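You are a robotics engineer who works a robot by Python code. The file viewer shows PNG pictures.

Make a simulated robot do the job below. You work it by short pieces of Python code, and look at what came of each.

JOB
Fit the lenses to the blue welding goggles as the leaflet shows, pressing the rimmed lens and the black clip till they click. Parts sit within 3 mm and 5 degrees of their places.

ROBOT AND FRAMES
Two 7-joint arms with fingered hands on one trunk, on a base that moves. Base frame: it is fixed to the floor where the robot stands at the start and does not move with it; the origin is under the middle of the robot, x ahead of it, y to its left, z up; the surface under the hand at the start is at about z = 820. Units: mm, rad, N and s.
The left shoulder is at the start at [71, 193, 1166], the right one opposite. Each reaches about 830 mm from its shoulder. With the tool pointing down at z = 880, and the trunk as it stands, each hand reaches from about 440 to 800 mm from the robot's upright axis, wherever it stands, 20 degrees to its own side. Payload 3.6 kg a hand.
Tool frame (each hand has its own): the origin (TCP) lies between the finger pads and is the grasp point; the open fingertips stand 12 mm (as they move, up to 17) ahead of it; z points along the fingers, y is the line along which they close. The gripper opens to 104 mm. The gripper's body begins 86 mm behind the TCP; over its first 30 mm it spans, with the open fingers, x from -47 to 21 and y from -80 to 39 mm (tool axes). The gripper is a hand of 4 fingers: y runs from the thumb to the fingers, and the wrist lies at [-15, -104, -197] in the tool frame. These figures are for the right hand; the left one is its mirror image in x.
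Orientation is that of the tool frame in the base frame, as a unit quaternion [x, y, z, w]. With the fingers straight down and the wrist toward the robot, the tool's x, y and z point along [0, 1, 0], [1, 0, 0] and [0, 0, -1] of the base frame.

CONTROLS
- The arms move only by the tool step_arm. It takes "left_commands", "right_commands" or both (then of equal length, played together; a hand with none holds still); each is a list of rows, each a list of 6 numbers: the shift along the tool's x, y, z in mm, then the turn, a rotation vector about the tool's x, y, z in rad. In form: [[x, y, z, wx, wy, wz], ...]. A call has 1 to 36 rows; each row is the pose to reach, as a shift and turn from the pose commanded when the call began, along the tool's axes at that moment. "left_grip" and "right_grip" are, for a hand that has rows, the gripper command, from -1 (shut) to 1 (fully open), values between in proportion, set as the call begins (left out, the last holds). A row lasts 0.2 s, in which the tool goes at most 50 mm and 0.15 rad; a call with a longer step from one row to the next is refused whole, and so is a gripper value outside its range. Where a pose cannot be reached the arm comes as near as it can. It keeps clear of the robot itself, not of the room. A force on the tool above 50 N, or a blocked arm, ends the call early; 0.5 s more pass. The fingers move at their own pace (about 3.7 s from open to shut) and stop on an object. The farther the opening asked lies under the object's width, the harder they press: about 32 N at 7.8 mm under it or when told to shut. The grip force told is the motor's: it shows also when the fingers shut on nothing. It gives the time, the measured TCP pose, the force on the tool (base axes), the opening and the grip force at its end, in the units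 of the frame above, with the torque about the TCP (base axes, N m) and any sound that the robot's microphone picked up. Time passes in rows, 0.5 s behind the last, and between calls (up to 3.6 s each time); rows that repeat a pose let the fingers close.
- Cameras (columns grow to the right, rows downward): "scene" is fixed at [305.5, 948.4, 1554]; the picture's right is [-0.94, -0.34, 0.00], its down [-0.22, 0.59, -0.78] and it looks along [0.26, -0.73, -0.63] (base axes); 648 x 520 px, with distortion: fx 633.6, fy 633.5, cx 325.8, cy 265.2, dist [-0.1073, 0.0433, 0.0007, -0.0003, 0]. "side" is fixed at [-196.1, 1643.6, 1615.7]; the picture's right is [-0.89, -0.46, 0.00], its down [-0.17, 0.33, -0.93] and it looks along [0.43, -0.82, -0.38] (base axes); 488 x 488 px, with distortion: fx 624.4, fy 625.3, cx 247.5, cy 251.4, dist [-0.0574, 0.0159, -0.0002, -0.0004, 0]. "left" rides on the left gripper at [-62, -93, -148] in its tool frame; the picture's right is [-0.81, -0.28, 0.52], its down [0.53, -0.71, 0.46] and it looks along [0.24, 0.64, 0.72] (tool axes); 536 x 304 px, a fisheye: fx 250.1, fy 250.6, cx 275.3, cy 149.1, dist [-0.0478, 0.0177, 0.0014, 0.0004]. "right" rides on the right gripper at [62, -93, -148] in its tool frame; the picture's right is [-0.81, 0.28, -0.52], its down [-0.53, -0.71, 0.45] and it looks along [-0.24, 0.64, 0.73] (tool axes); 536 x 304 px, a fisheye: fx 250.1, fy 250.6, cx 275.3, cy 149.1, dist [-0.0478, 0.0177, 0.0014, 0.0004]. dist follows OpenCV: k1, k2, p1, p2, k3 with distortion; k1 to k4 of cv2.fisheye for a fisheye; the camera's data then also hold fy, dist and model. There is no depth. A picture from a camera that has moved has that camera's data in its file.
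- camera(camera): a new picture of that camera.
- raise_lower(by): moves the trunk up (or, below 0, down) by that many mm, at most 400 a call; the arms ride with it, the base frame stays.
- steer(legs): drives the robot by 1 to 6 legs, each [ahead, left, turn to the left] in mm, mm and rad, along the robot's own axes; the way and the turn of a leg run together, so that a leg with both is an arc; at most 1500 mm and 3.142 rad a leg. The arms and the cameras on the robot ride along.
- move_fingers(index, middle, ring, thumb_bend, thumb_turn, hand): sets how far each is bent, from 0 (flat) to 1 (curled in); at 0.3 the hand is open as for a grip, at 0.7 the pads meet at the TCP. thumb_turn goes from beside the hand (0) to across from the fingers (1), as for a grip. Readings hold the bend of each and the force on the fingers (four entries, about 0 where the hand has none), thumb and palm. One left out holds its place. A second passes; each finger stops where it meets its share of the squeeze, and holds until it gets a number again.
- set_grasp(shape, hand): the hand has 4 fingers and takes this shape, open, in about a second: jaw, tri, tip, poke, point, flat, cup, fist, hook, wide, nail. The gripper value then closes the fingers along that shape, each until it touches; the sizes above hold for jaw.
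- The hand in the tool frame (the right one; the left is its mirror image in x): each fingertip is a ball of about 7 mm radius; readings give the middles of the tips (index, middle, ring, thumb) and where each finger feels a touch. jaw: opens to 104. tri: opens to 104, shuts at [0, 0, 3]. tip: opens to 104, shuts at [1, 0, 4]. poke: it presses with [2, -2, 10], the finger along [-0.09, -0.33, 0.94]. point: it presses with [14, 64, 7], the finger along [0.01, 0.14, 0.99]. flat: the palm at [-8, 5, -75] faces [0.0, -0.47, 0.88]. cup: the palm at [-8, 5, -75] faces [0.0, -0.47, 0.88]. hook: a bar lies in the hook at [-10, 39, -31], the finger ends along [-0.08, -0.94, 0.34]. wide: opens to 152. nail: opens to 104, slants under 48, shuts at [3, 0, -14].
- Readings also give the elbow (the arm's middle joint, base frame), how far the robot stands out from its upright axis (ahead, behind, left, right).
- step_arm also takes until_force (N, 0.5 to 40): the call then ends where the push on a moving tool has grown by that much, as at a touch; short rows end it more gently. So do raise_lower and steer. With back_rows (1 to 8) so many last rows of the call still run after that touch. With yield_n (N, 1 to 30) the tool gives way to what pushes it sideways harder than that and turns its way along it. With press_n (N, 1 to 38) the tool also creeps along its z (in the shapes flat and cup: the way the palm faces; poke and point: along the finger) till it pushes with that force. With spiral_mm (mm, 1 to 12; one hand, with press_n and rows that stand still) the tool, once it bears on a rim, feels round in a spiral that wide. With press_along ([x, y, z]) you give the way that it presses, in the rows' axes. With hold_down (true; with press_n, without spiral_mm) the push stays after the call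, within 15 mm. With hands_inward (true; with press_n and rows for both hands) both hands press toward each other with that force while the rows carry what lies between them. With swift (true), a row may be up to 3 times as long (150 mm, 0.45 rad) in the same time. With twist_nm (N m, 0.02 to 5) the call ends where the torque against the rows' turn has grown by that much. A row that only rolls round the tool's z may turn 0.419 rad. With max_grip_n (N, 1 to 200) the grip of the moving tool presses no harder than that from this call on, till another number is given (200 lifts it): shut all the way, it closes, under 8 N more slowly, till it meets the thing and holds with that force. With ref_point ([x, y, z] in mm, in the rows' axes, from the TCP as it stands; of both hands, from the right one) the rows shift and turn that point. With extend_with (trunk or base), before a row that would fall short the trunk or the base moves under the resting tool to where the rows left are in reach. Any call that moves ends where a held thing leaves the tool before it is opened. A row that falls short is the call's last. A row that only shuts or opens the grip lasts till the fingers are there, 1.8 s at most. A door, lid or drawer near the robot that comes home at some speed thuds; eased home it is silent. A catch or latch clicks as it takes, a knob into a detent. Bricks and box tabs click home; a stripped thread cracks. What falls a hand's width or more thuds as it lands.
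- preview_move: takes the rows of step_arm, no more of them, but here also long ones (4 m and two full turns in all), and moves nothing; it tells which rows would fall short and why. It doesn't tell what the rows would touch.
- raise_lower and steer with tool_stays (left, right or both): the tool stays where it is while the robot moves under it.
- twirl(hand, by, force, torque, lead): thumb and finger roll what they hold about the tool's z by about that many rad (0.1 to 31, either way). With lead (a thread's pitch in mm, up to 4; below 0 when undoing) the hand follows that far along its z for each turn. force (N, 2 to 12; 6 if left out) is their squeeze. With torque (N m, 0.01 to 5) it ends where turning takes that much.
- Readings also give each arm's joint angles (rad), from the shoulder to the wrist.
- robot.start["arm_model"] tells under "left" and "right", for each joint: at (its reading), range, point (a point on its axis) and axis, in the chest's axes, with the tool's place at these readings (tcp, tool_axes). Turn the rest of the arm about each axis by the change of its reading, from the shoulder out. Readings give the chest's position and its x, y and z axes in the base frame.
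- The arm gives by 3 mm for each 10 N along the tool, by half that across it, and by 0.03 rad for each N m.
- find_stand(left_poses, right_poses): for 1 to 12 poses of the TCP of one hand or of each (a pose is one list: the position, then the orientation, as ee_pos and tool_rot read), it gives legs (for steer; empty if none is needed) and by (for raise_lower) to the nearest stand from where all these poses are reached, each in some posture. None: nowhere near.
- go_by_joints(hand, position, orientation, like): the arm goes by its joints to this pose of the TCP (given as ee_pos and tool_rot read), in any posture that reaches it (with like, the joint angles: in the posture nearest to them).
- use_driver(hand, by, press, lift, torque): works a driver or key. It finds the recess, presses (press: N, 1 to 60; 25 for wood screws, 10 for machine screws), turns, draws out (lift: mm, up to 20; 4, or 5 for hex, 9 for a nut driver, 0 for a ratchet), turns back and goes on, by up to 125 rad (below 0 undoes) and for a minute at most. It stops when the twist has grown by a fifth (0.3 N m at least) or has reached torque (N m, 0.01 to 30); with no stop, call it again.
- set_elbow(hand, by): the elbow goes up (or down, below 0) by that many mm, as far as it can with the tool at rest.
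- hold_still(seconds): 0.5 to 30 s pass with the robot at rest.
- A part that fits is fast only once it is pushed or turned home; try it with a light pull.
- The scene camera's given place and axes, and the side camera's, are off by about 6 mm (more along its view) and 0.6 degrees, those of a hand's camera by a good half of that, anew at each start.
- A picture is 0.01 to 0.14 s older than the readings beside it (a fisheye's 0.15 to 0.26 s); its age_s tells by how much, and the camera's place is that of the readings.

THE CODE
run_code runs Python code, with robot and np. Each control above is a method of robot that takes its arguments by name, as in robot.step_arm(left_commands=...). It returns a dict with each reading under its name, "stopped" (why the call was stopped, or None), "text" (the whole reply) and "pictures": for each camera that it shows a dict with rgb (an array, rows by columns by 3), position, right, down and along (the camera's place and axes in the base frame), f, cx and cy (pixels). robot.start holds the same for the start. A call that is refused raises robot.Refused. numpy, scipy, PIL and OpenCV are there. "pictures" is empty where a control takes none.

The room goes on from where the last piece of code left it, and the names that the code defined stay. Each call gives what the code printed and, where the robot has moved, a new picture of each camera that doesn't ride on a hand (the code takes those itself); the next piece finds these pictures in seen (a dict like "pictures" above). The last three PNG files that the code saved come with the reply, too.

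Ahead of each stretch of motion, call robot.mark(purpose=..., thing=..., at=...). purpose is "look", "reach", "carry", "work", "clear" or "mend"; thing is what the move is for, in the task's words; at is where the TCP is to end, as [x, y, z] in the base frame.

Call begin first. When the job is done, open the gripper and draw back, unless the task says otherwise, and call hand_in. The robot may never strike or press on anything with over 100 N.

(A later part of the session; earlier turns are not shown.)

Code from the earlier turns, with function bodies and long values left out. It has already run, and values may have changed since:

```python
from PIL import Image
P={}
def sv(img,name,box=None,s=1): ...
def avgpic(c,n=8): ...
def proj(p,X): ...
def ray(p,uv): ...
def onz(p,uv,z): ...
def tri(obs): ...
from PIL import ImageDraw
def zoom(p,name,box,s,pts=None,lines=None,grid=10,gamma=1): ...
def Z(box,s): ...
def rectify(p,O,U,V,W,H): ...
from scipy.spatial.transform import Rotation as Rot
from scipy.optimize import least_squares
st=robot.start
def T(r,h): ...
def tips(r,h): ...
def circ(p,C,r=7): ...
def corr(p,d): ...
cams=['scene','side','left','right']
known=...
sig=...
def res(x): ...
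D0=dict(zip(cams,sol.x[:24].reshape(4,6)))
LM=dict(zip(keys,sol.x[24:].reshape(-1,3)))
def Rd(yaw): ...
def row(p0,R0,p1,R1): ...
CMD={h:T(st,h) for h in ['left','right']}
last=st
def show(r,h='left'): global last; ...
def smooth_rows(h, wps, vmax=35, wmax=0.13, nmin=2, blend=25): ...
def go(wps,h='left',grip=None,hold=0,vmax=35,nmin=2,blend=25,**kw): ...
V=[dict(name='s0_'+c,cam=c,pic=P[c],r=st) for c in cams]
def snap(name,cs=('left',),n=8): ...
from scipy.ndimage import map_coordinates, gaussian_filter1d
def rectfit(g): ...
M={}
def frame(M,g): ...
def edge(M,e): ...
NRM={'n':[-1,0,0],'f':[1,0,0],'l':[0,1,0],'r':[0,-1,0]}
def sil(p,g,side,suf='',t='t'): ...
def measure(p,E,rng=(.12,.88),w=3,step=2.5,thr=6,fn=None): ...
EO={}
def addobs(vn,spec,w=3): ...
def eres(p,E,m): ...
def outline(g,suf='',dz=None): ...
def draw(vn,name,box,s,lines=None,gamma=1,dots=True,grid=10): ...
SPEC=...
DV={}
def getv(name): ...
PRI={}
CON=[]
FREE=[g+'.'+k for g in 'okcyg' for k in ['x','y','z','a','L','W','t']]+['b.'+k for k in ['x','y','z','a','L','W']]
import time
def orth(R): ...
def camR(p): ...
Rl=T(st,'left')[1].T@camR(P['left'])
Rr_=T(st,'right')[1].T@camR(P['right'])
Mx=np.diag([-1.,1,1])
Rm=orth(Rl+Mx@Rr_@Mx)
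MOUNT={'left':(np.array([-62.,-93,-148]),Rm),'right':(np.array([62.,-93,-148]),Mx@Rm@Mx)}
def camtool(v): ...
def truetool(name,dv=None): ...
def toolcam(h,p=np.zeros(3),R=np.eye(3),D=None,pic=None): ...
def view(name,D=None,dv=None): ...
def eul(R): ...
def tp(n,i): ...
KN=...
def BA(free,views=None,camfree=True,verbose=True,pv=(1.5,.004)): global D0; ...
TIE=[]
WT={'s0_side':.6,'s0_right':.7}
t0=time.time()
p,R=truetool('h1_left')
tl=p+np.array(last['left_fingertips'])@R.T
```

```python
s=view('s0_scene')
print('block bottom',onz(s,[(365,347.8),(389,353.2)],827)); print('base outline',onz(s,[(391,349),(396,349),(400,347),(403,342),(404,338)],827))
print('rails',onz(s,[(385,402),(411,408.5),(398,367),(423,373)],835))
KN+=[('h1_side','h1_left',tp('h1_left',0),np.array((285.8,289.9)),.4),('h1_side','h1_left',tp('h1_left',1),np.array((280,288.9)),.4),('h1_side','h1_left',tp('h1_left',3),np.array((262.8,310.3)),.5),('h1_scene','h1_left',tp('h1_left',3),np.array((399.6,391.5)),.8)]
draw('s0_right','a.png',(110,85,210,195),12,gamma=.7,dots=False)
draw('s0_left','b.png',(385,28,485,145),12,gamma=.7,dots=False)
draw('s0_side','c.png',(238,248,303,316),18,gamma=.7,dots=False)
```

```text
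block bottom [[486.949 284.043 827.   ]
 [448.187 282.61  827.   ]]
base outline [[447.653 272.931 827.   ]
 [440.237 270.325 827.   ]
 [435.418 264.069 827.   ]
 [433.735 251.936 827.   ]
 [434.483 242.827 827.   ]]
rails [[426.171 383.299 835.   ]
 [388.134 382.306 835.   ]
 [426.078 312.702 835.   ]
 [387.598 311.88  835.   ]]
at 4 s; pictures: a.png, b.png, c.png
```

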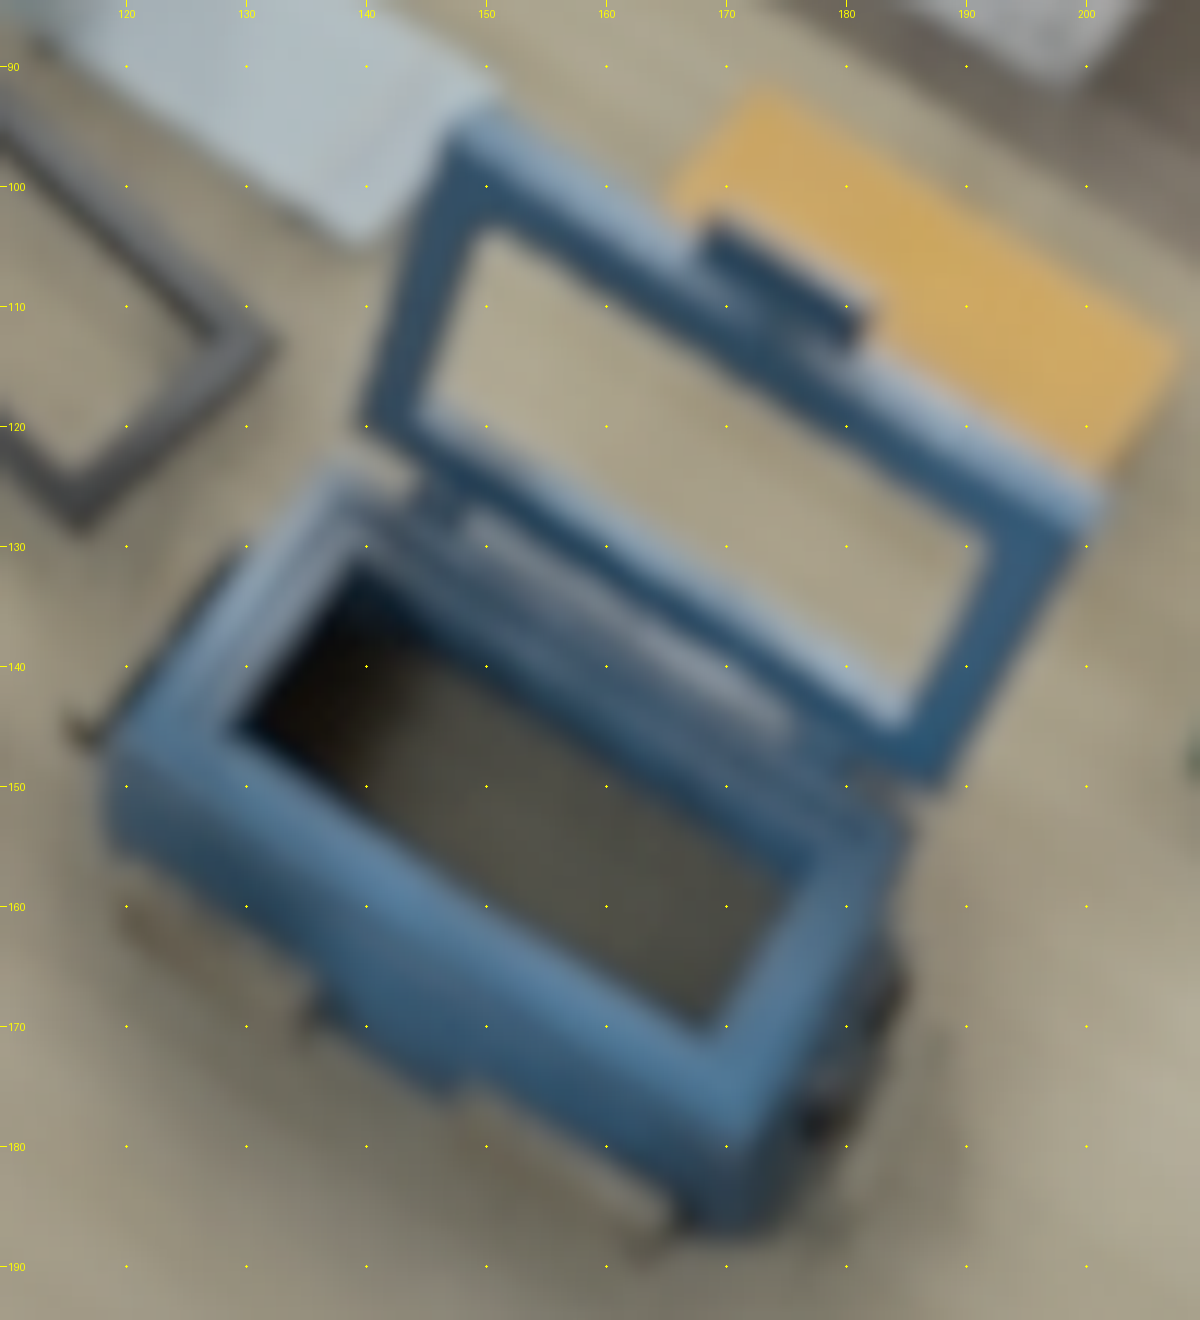

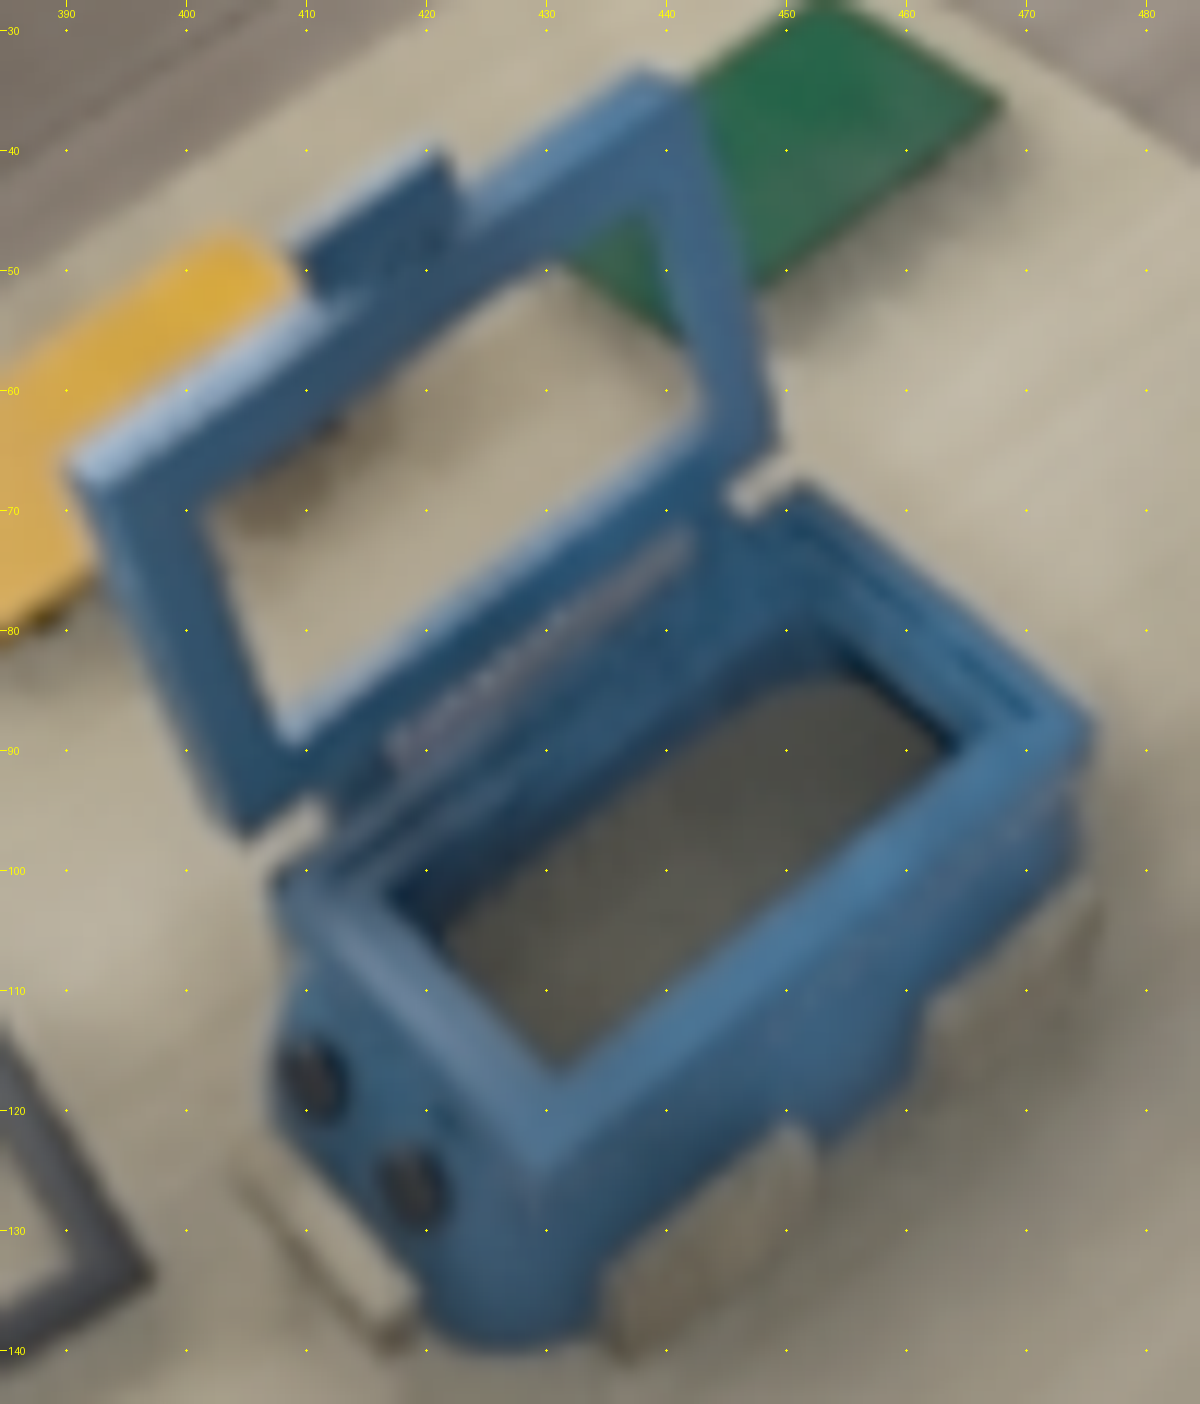

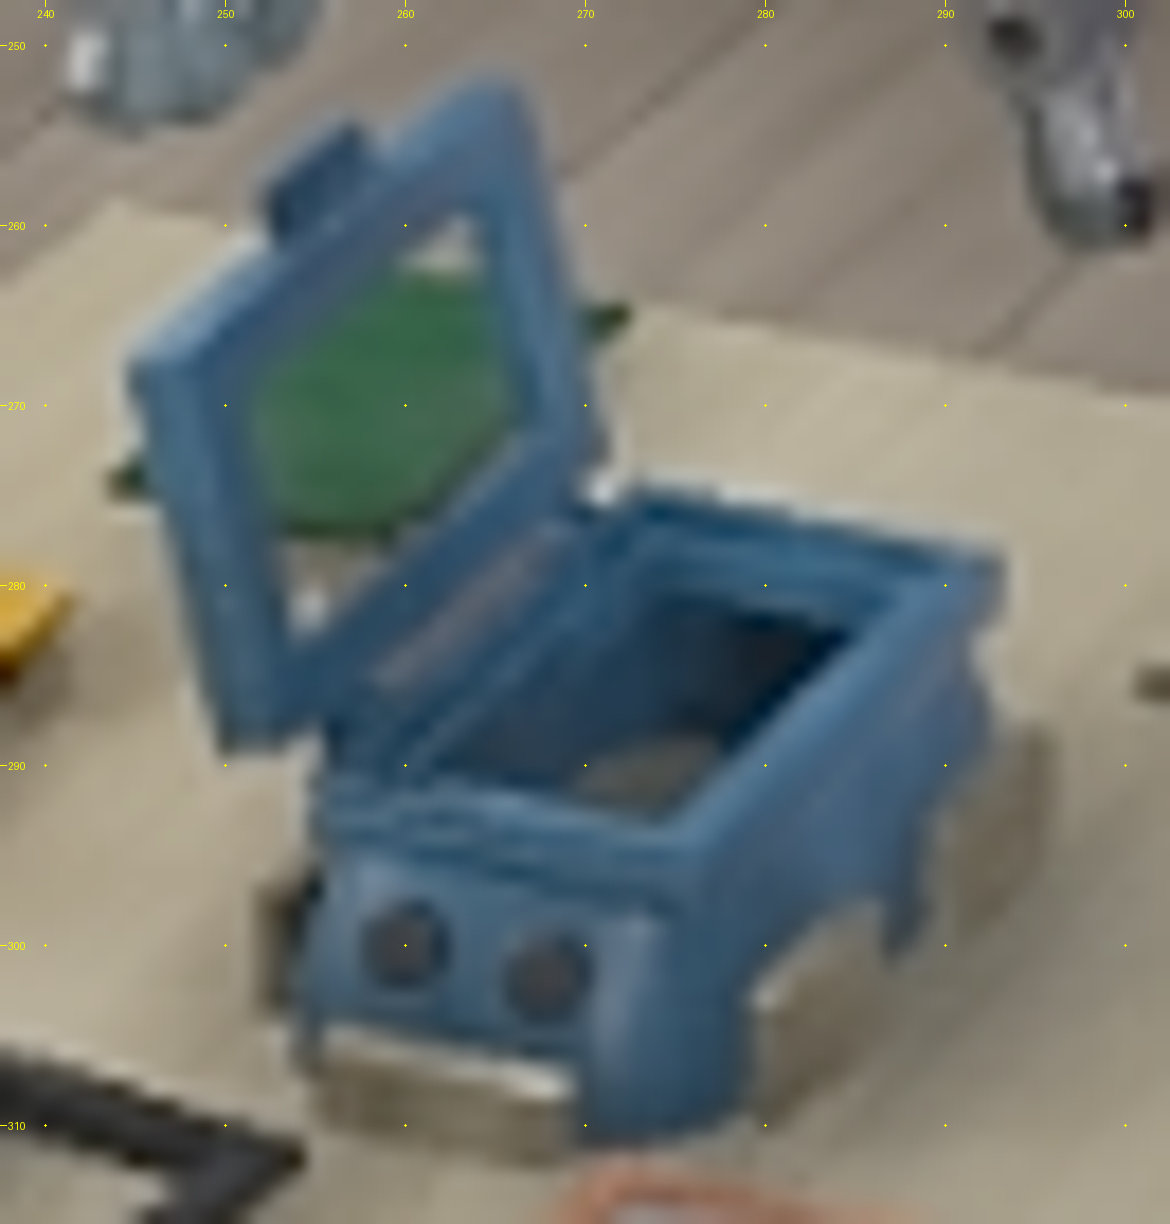

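```python
robot.mark(purpose='reach',thing='rimmed lens',at=[404.7,348.8,841.3])
r=go([((404.7,348.8,841.3),Rd(1.2))],vmax=20)
snap('h2',('left','scene','side'))
vn='h2_left'; p,R=T(r,'left'); DV[vn]=np.r_[CMD['left'][0]+[1,0,0]-p,Rot.from_matrix(CMD['left'][1]@R.T).as_rotvec()]
print(camtool(getv(vn))[0],eul(camtool(getv(vn))[1]))
draw(vn,'a.png',(180,20,460,304),4,lines=[outline(g) for g in 'ob'])
```

```text
t 5.9 stopped None pos [404.6 349.3 841. ] eul [-0.23  0.    1.38] F [-0.6, 0.8, 0.5] Tq [0.0, 0.02, -0.02] w 120.4 gf 0.1
  tips [[-6.4, 67.0, -1.6], [10.7, 67.3, -1.0], [28.7, 67.5, -4.3], [-0.2, -67.6, -2.4]] ff [0.1, 0.0, 0.0, 0.0, 0.1, 0.0] bend [0.26, 0.26, 0.24, 0.03, 0.97]
   left joints allow a turn about the tool's z of [2.094, -2.618]
[404.586 349.201 841.188] [-0.23 -0.01  1.26]
at 6 s; pictures: scene, side, a.png
```

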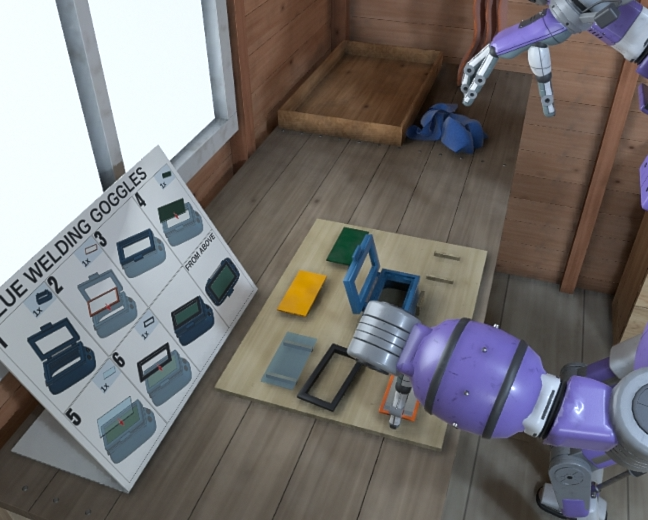

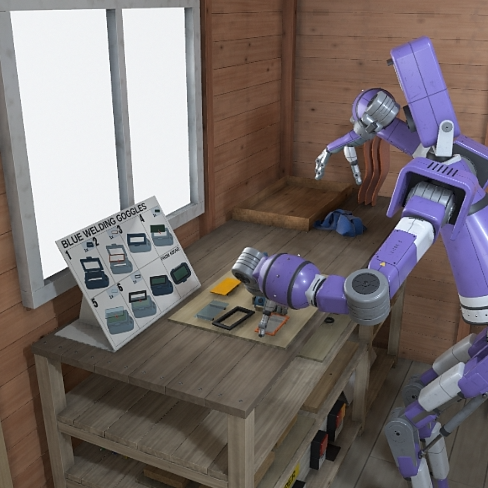

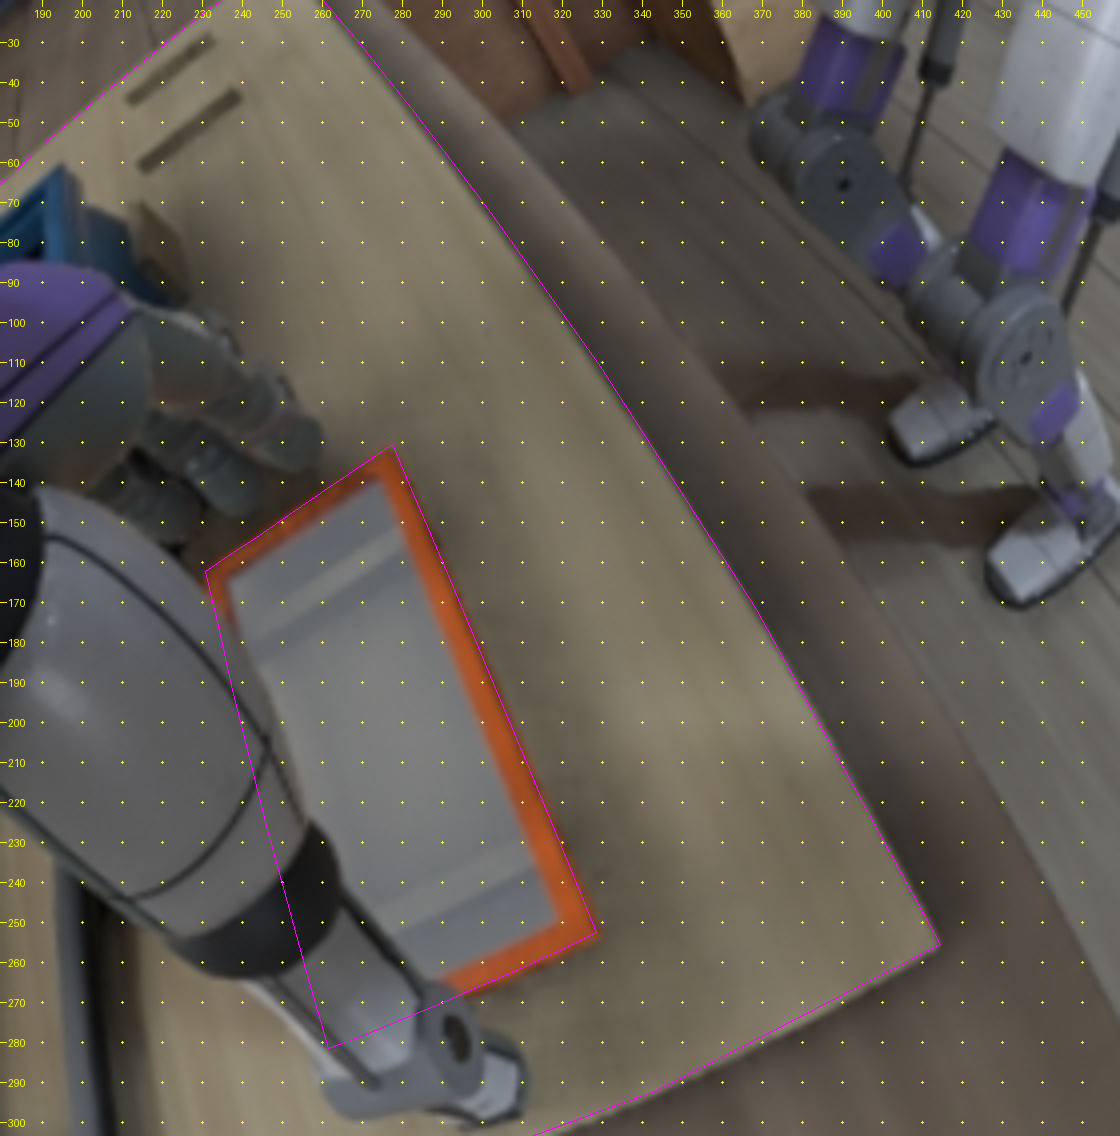

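```python
addobs('h2_left',['o:nr',('o:l',.1,.45),('o:f',.02,.1),('b:n',.05,.95),('b:r',.05,.45),('b:l',.03,.22)],w=1.5)
KN+=[('h2_left','h2_left',k[2],k[3],2.) for k in KN if k[0]=='h1_left']
BA(FREE)
def rel(vn,g):
    p,R=truetool(vn); c,Rg=frame(M,g); print(g,'in tool',((c-p)@R).round(2),'ang',Rot.from_matrix(R.T@Rg@np.diag([1.,-1,-1])).as_rotvec(degrees=True).round(2))
rel('h2_left','o')
p,R=truetool('h2_left'); tl=p+np.array(last['left_fingertips'])@R.T
M.update({'G.z':874,'G.a':1.3,'G.x':469.8,'G.y':201.2,'G.L':122,'G.W':64.5,'G.Li':98,'G.Wi':41,'G.d':3.,'G.ti':6})
draw('h2_scene','a.png',(335,225,430,325),12,gamma=.7,lines=[outline('G'),outline('G','i','d')])
draw('h2_side','b.png',(235,280,305,355),12,lines=[circ(view('h2_side'),c) for c in tl])
draw('s0_left','c.png',(385,28,485,145),10,gamma=.7,lines=[outline('G'),outline('G','i','d')])
```

```text
none h2_left ('o', 'f', '', None)
{'scene': array([ 2.337,  0.163, -3.793, -0.001, -0.007,  0.005]), 'side': array([-0.033,  0.831, -4.395,  0.   ,  0.001, -0.   ]), 'left': array([ 4.195, -1.902,  5.9  , -0.004,  0.006,  0.002]), 'right': array([-0.317, -0.066, -3.312, -0.005, -0.002,  0.003])}
h1_left true [402.1 349.7 905.5] [-0.14  0.05  1.91] -ee [-0.4  2.9  0.3] [-0.3 -3.2 11.3] -cam [-1.6 -0.3  1.3] [ 0.1  1.7 11.1]
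h2_left true [404.8 348.6 840.8] [-0.15  0.03  1.13] -ee [ 0.2 -0.7 -0.2] [ 1.3  0.5 -4.2] -cam [ 0.2 -0.6 -0.4] [ 1.3  0.8 -2.3]
s0_left true [ 350.5  465.2 1087.2] [-0.   -0.05 89.89] -ee [ 0.1  0.  -0.4] [-0.5 -1.4 -1.9] -cam [ 0.4 -0.8 -0.5] [ 0.5  0.4 -2.8]
s0_right true [ 350.6   54.5 1162.1] [-0.09  0.   89.99] -ee [-0.   0.3 -0.9] [-0.1  1.2 -0.3] -cam [1.2 0.3 1.1] [ 0.9 -0.6 -1.1]
o.x 406.10±0.75; o.y 349.23±0.80; o.z 838.45±1.02; o.a 1.34±0.22; o.L 108.40±0.44; o.W 51.03±0.28; o.t 0.83±0.71; k.x 514.02±0.89; k.y 360.55±0.87; k.z 835.17±1.14; k.a -6.41±0.30; k.L 118.05±0.56; k.W 58.90±0.50; k.t 3.57±0.76; c.x 586.51±1.05; c.y 354.25±1.01; c.z 836.72±1.18; c.a 1.19±0.35; c.L 108.69±0.49; c.W 50.46±0.42; c.t 0.72±0.48; y.x 624.54±1.23; y.y 205.25±1.30; y.z 838.65±1.36; y.a 1.27±0.42; y.L 106.96±0.98; y.W 50.63±0.53; y.t 1.03±0.91; g.x 592.62±1.34; g.y 54.59±1.34; g.z 838.26±1.25; g.a 1.36±0.52; g.L 107.38±0.58; g.W 51.13±0.49; g.t 2.99±0.35; b.x 509.46±0.99; b.y 202.49±1.03; b.z 827.12±1.10; b.a 1.36±0.16; b.L 459.63±1.30; b.W 340.66±0.98
o in tool [ 1.34 -0.57  2.35] ang [ 0.15  0.03 -0.2 ]
at 6 s; pictures: a.png, b.png, c.png
```

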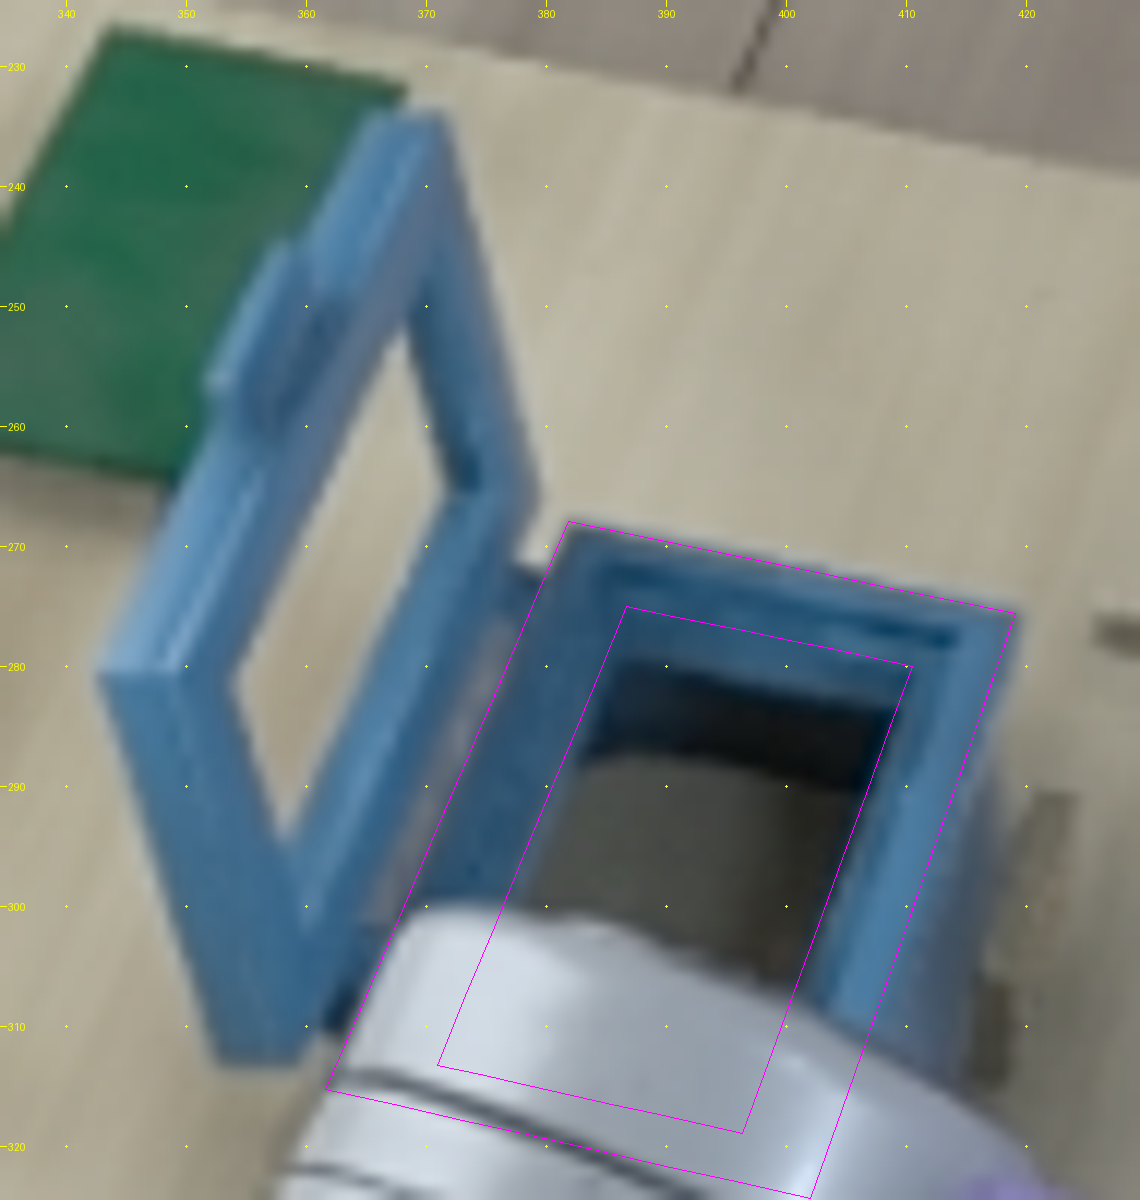

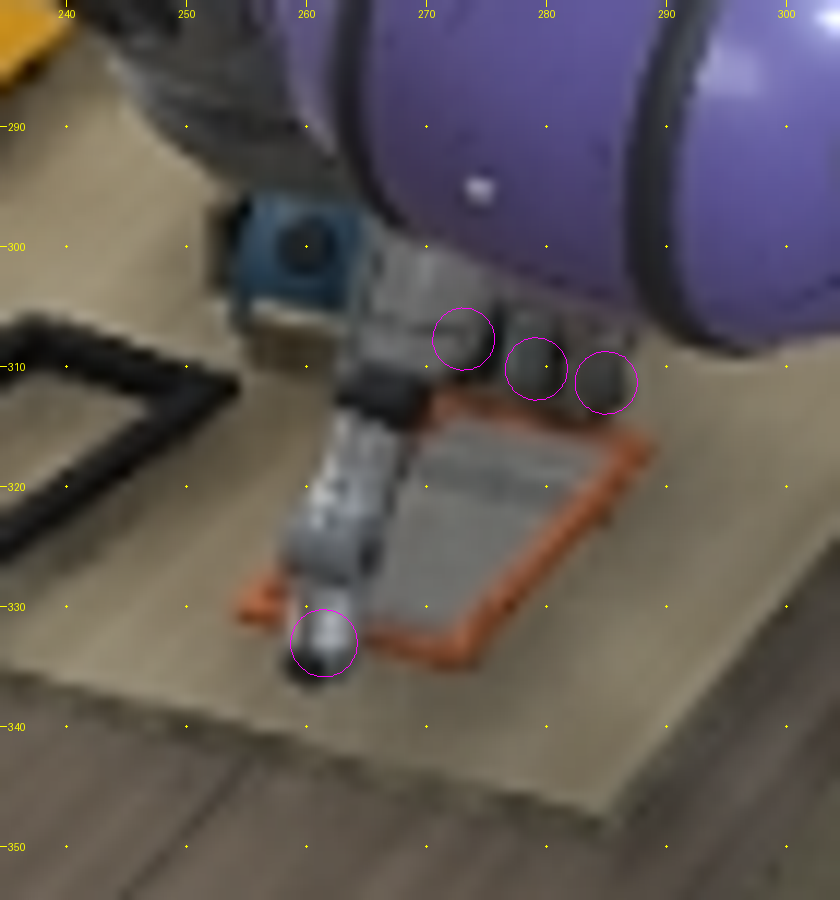

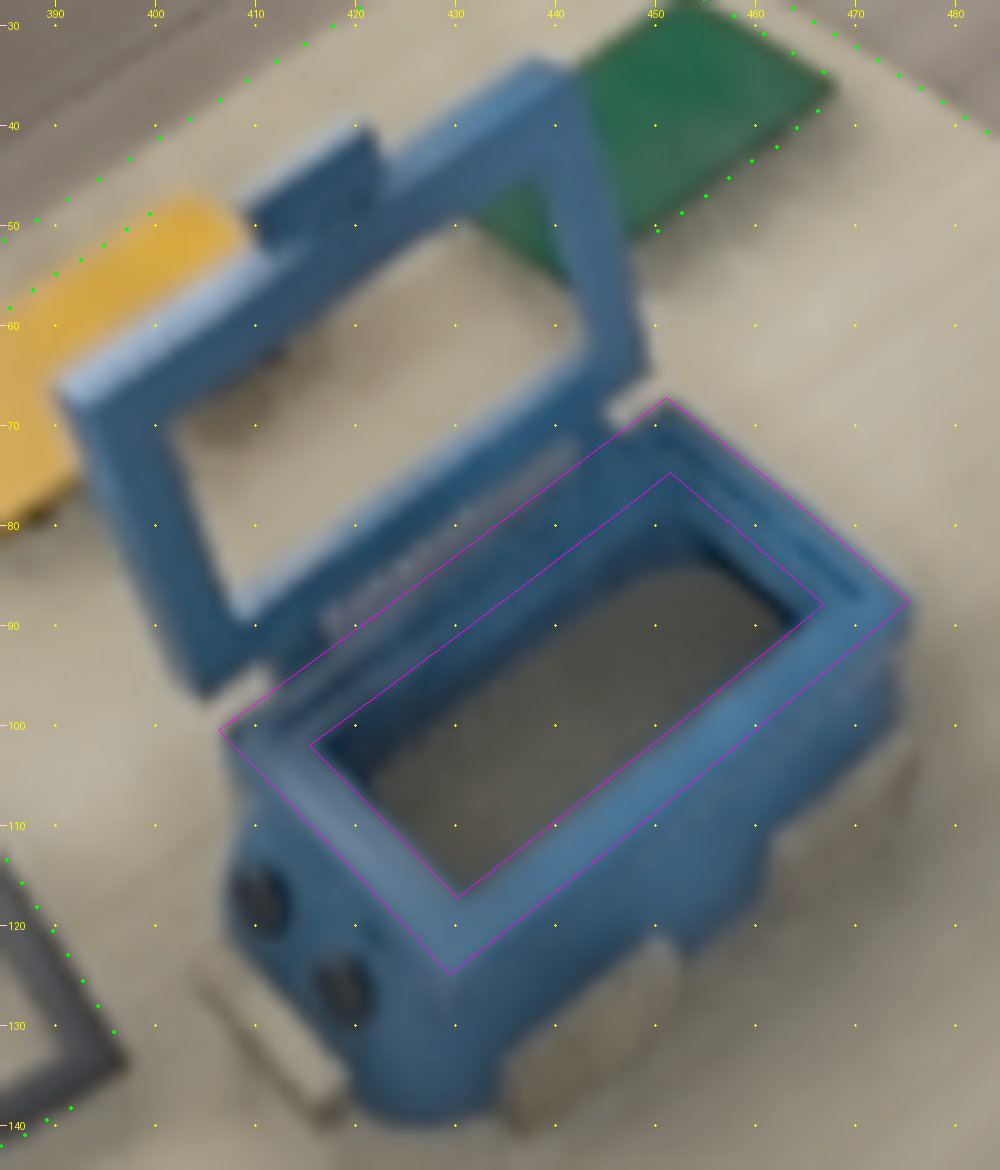

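```python
robot.mark(purpose='reach',thing='rimmed lens',at=[405,349,841.6])
r=go([((405,349.1,841.6),Rd(1.3))],grip=0.34,hold=3,max_grip_n=8)
snap('h3',('left',))
vn='h3_left'; p,R=T(r,'left'); DV[vn]=np.r_[CMD['left'][0]-p,Rot.from_matrix(CMD['left'][1]@R.T).as_rotvec()]
print(camtool(getv(vn))[0],eul(camtool(getv(vn))[1]))
draw(vn,'a.png',(190,100,370,304),6,lines=[outline(g) for g in 'ob'])
```

```text
t 8.1 stopped None pos [405.5 347.7 842.7] eul [-0.23  0.    1.38] F [-0.4, -0.2, -0.2] Tq [-0.01, -0.02, -0.03] w 108.8 gf 7.6
  tips [[-6.3, 59.0, 3.0], [11.2, 59.1, 3.8], [28.2, 58.2, 0.5], [-1.1, -60.1, 0.7]] ff [3.4, 1.8, 1.7, 0.0, 7.1, 0.1] bend [0.31, 0.3, 0.31, 0.38, 0.97]
   left_mean force [0.06, -0.29, -0.1]
   left_touch [[-6.7, 54.3, 2.0], [11.6, 54.5, 4.6], [27.2, 52.6, 2.2], [-0.6, -53.8, 0.3]]
   right_mean force [-0.05, 0.31, -0.2]
   left joints allow a turn about the tool's z of [2.094, -2.618]
[403.728 348.88  842.051] [-0.18  0.04  1.32]
at 8 s; pictures: scene, side, a.png
```

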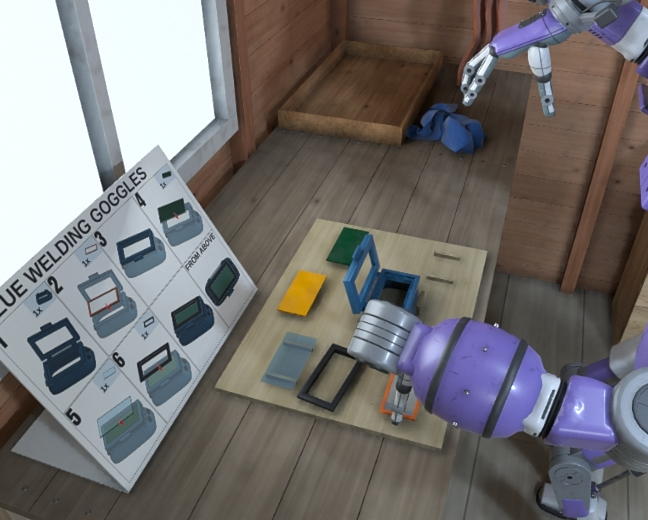

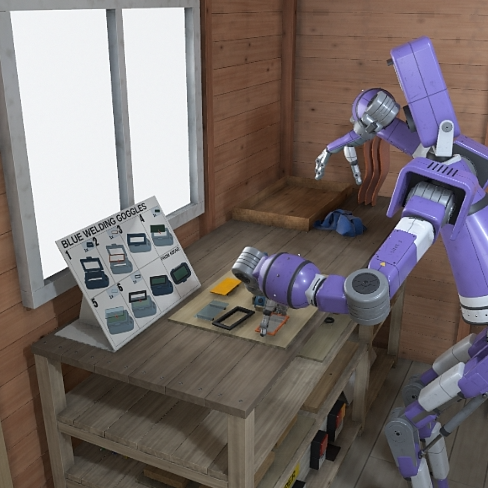

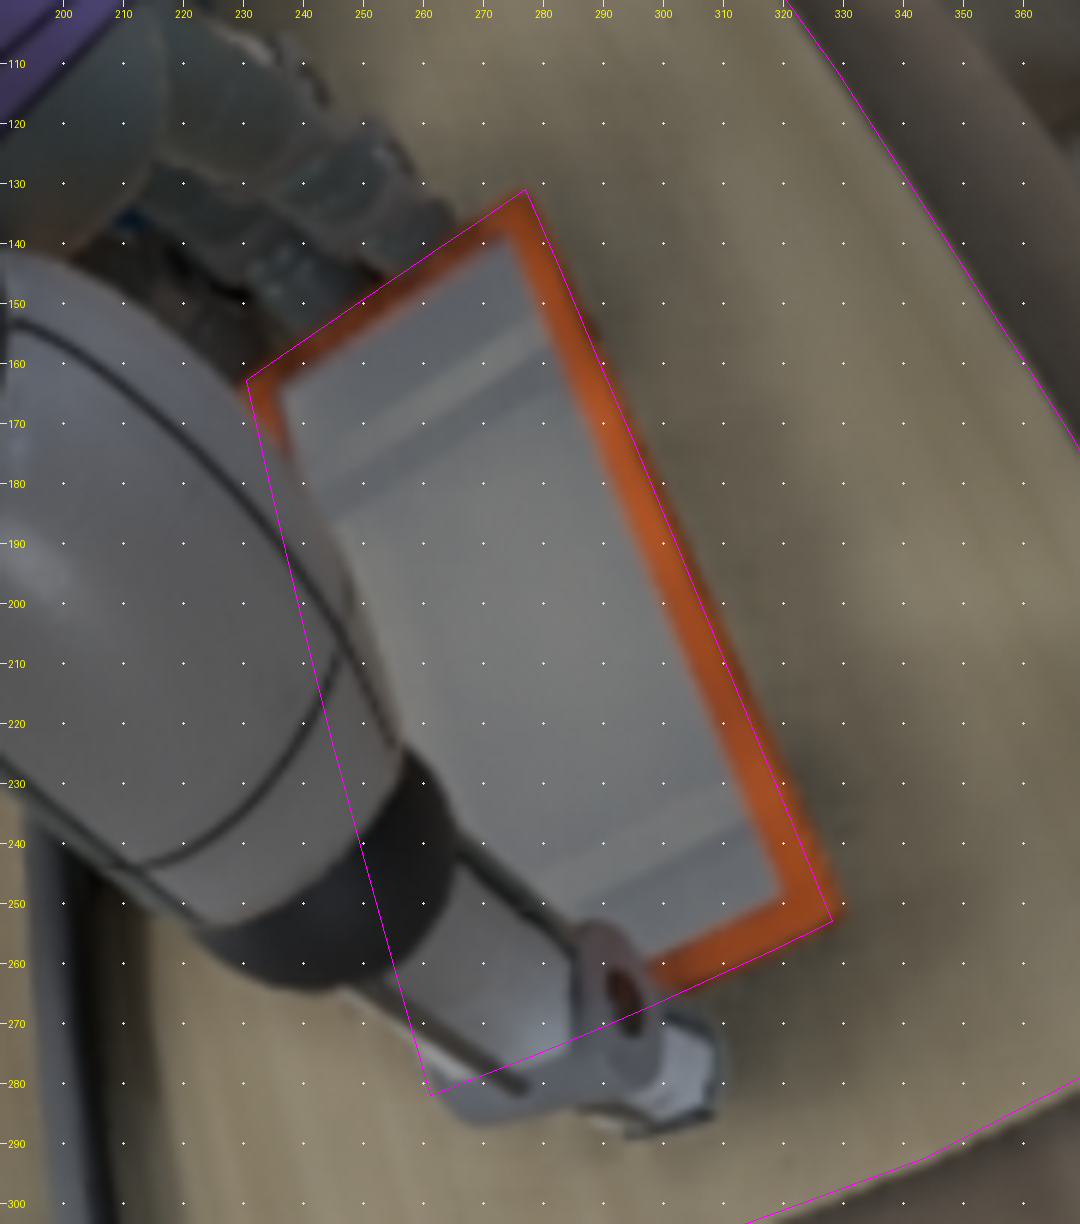

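```python
M.update({'G.Li':96,'G.Wi':39,'G.d':3.,'G.ti':12})
addobs('s0_left',['G:r::','G:nl:i:d',('G:r:i:ti',.15,.7)],w=1.5)
addobs('s0_right',['G:l::','G:nr:i:d',('G:l:i:ti',.25,.85),('G:f:i:ti',.15,.7)],w=1.5)
addobs('h2_scene',['G:r::',('G:n:i:d',.2,.62),('G:r:i:ti',.15,.8),('G:f:i:ti',.25,.5)],w=1.5)
addobs('s0_side',['G:r::'],w=1.5)
FG=['G.'+k for k in ['x','y','z','a','L','W','Li','Wi','d','ti']]
PRI['G.d']=(3,1.); PRI['G.ti']=(11,3)
CON=[lambda m:(m['G.L']-m['G.W']-57)/.3,lambda m:(m['G.Li']-m['G.Wi']-57)/1.]
BA(FREE+FG)
c,R=frame(M,'b')
for g in 'ocygkG': print(g,((frame(M,g)[0]-c)@R).round(1))
robot.mark(purpose='carry',thing='rimmed lens',at=[468.3,201.5,885])
r=go([((405,349.1,905),Rd(1.3)),((450,202,908),Rd(1.3)),((467.5,201.5,894),Rd(1.3))],vmax=25,blend=22)
snap('h4',('left','scene','side','right'))
def init(vn):
    v=getv(vn); h=v['cam']; p,R=T(v['r'],h); v['cmd']=CMD[h]; DV[vn]=np.r_[CMD[h][0]-p,Rot.from_matrix(CMD[h][1]@R.T).as_rotvec()]
    print('camtool',camtool(v)[0],eul(camtool(v)[1]))
init('h4_left')
draw('h4_left','a.png',(170,40,470,304),5,lines=[outline(g) for g in 'Gb'],gamma=.7)
draw('h4_right','b.png',(90,75,230,205),8,lines=[outline(g) for g in 'Gb'],gamma=.7)
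```

```text
{'scene': array([ 2.158,  0.773, -3.757, -0.   , -0.007,  0.004]), 'side': array([-0.129,  0.576, -5.829,  0.   ,  0.001, -0.001]), 'left': array([ 4.074, -1.789,  6.197, -0.003,  0.007,  0.001]), 'right': array([-0.261,  0.397, -3.429, -0.003, -0.002,  0.003])}
h1_left true [402.1 349.9 905.7] [-0.14  0.03  1.93] -ee [-0.4  3.1  0.5] [-0.4 -3.6 11.7] -cam [-1.5 -0.   1.5] [ 0.   1.3 11.5]
h2_left true [404.8 348.9 841. ] [-0.15  0.03  1.15] -ee [ 0.2 -0.4  0. ] [ 1.3  0.4 -3.9] -cam [ 0.2 -0.3 -0.2] [ 1.3  0.8 -1.9]
s0_left true [ 350.6  465.4 1086.9] [ 0.01 -0.03 89.9 ] -ee [ 0.2  0.2 -0.7] [-0.9 -1.3 -1.8] -cam [ 0.5 -0.6 -0.8] [ 0.1  0.5 -2.7]
s0_right true [ 350.4   54.  1161.9] [-0.1  -0.   89.98] -ee [-0.2 -0.2 -1.1] [ 0.1  1.1 -0.3] -cam [ 1.  -0.3  0.9] [ 1.  -0.7 -1.1]
o.x 406.21±0.76; o.y 349.36±0.77; o.z 838.63±1.02; o.a 1.37±0.22; o.L 108.29±0.43; o.W 50.98±0.27; o.t 0.88±0.70; k.x 514.12±0.89; k.y 360.62±0.86; k.z 835.19±1.15; k.a -6.37±0.30; k.L 117.99±0.57; k.W 58.84±0.50; k.t 3.69±0.77; c.x 586.58±1.05; c.y 354.41±1.00; c.z 836.74±1.19; c.a 1.24±0.35; c.L 108.66±0.49; c.W 50.43±0.42; c.t 0.74±0.48; y.x 624.68±1.22; y.y 205.46±1.28; y.z 838.74±1.35; y.a 1.31±0.42; y.L 107.11±0.93; y.W 50.62±0.52; y.t 0.95±0.89; g.x 592.99±1.35; g.y 54.37±1.33; g.z 838.11±1.26; g.a 1.42±0.52; g.L 107.40±0.58; g.W 51.13±0.48; g.t 2.98±0.35; b.x 509.67±0.99; b.y 202.42±1.01; b.z 827.11±1.11; b.a 1.39±0.16; b.L 459.93±1.30; b.W 340.62±0.98; G.x 469.60±0.91; G.y 201.56±0.84; G.z 874.85±1.22; G.a 1.68±0.47; G.L 122.24±1.32; G.W 65.24±1.36; G.Li 98.29±0.69; G.Wi 42.25±0.52; G.d 3.00±0.79; G.ti 12.22±0.91
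  off ('s0_right', ('G', 'f', 'i', 'ti'), (0.15, 0.7)) 0.56 7
o [-99.9 149.4  11.5]
c [ 80.6 150.1   9.6]
y [115.    0.3  11.6]
g [  79.7 -150.    11. ]
k [  8.3 158.    8.1]
G [-40.1   0.1  47.7]
t 10.7 stopped stopped in row 11 (left hand): the held thing left the tool; the commanded pose is now the measured one pos [461.5 200.3 898.4] eul [-0.23  0.12  1.37] F [-0.4, 0.4, -0.6] Tq [0.0, 0.0, 0.04] w 98.3 gf 0.1
  tips [[-6.5, 59.0, 3.6], [10.3, 57.7, 3.9], [26.8, 58.8, 0.2], [-0.1, -58.0, 2.3]] ff [0.1, 0.0, 0.0, 0.1, 0.0, 0.0] bend [0.31, 0.3, 0.31, 0.34, 0.98]
   left joints allow a turn about the tool's z of [2.443, -2.094]
   stopped in row 11 (left hand) the held thing left the tool; the commanded pose is now the measured one
camtool [461.759 200.347 897.723] [-0.18  0.06  1.36]
at 11 s; pictures: scene, side, a.png, b.png
```

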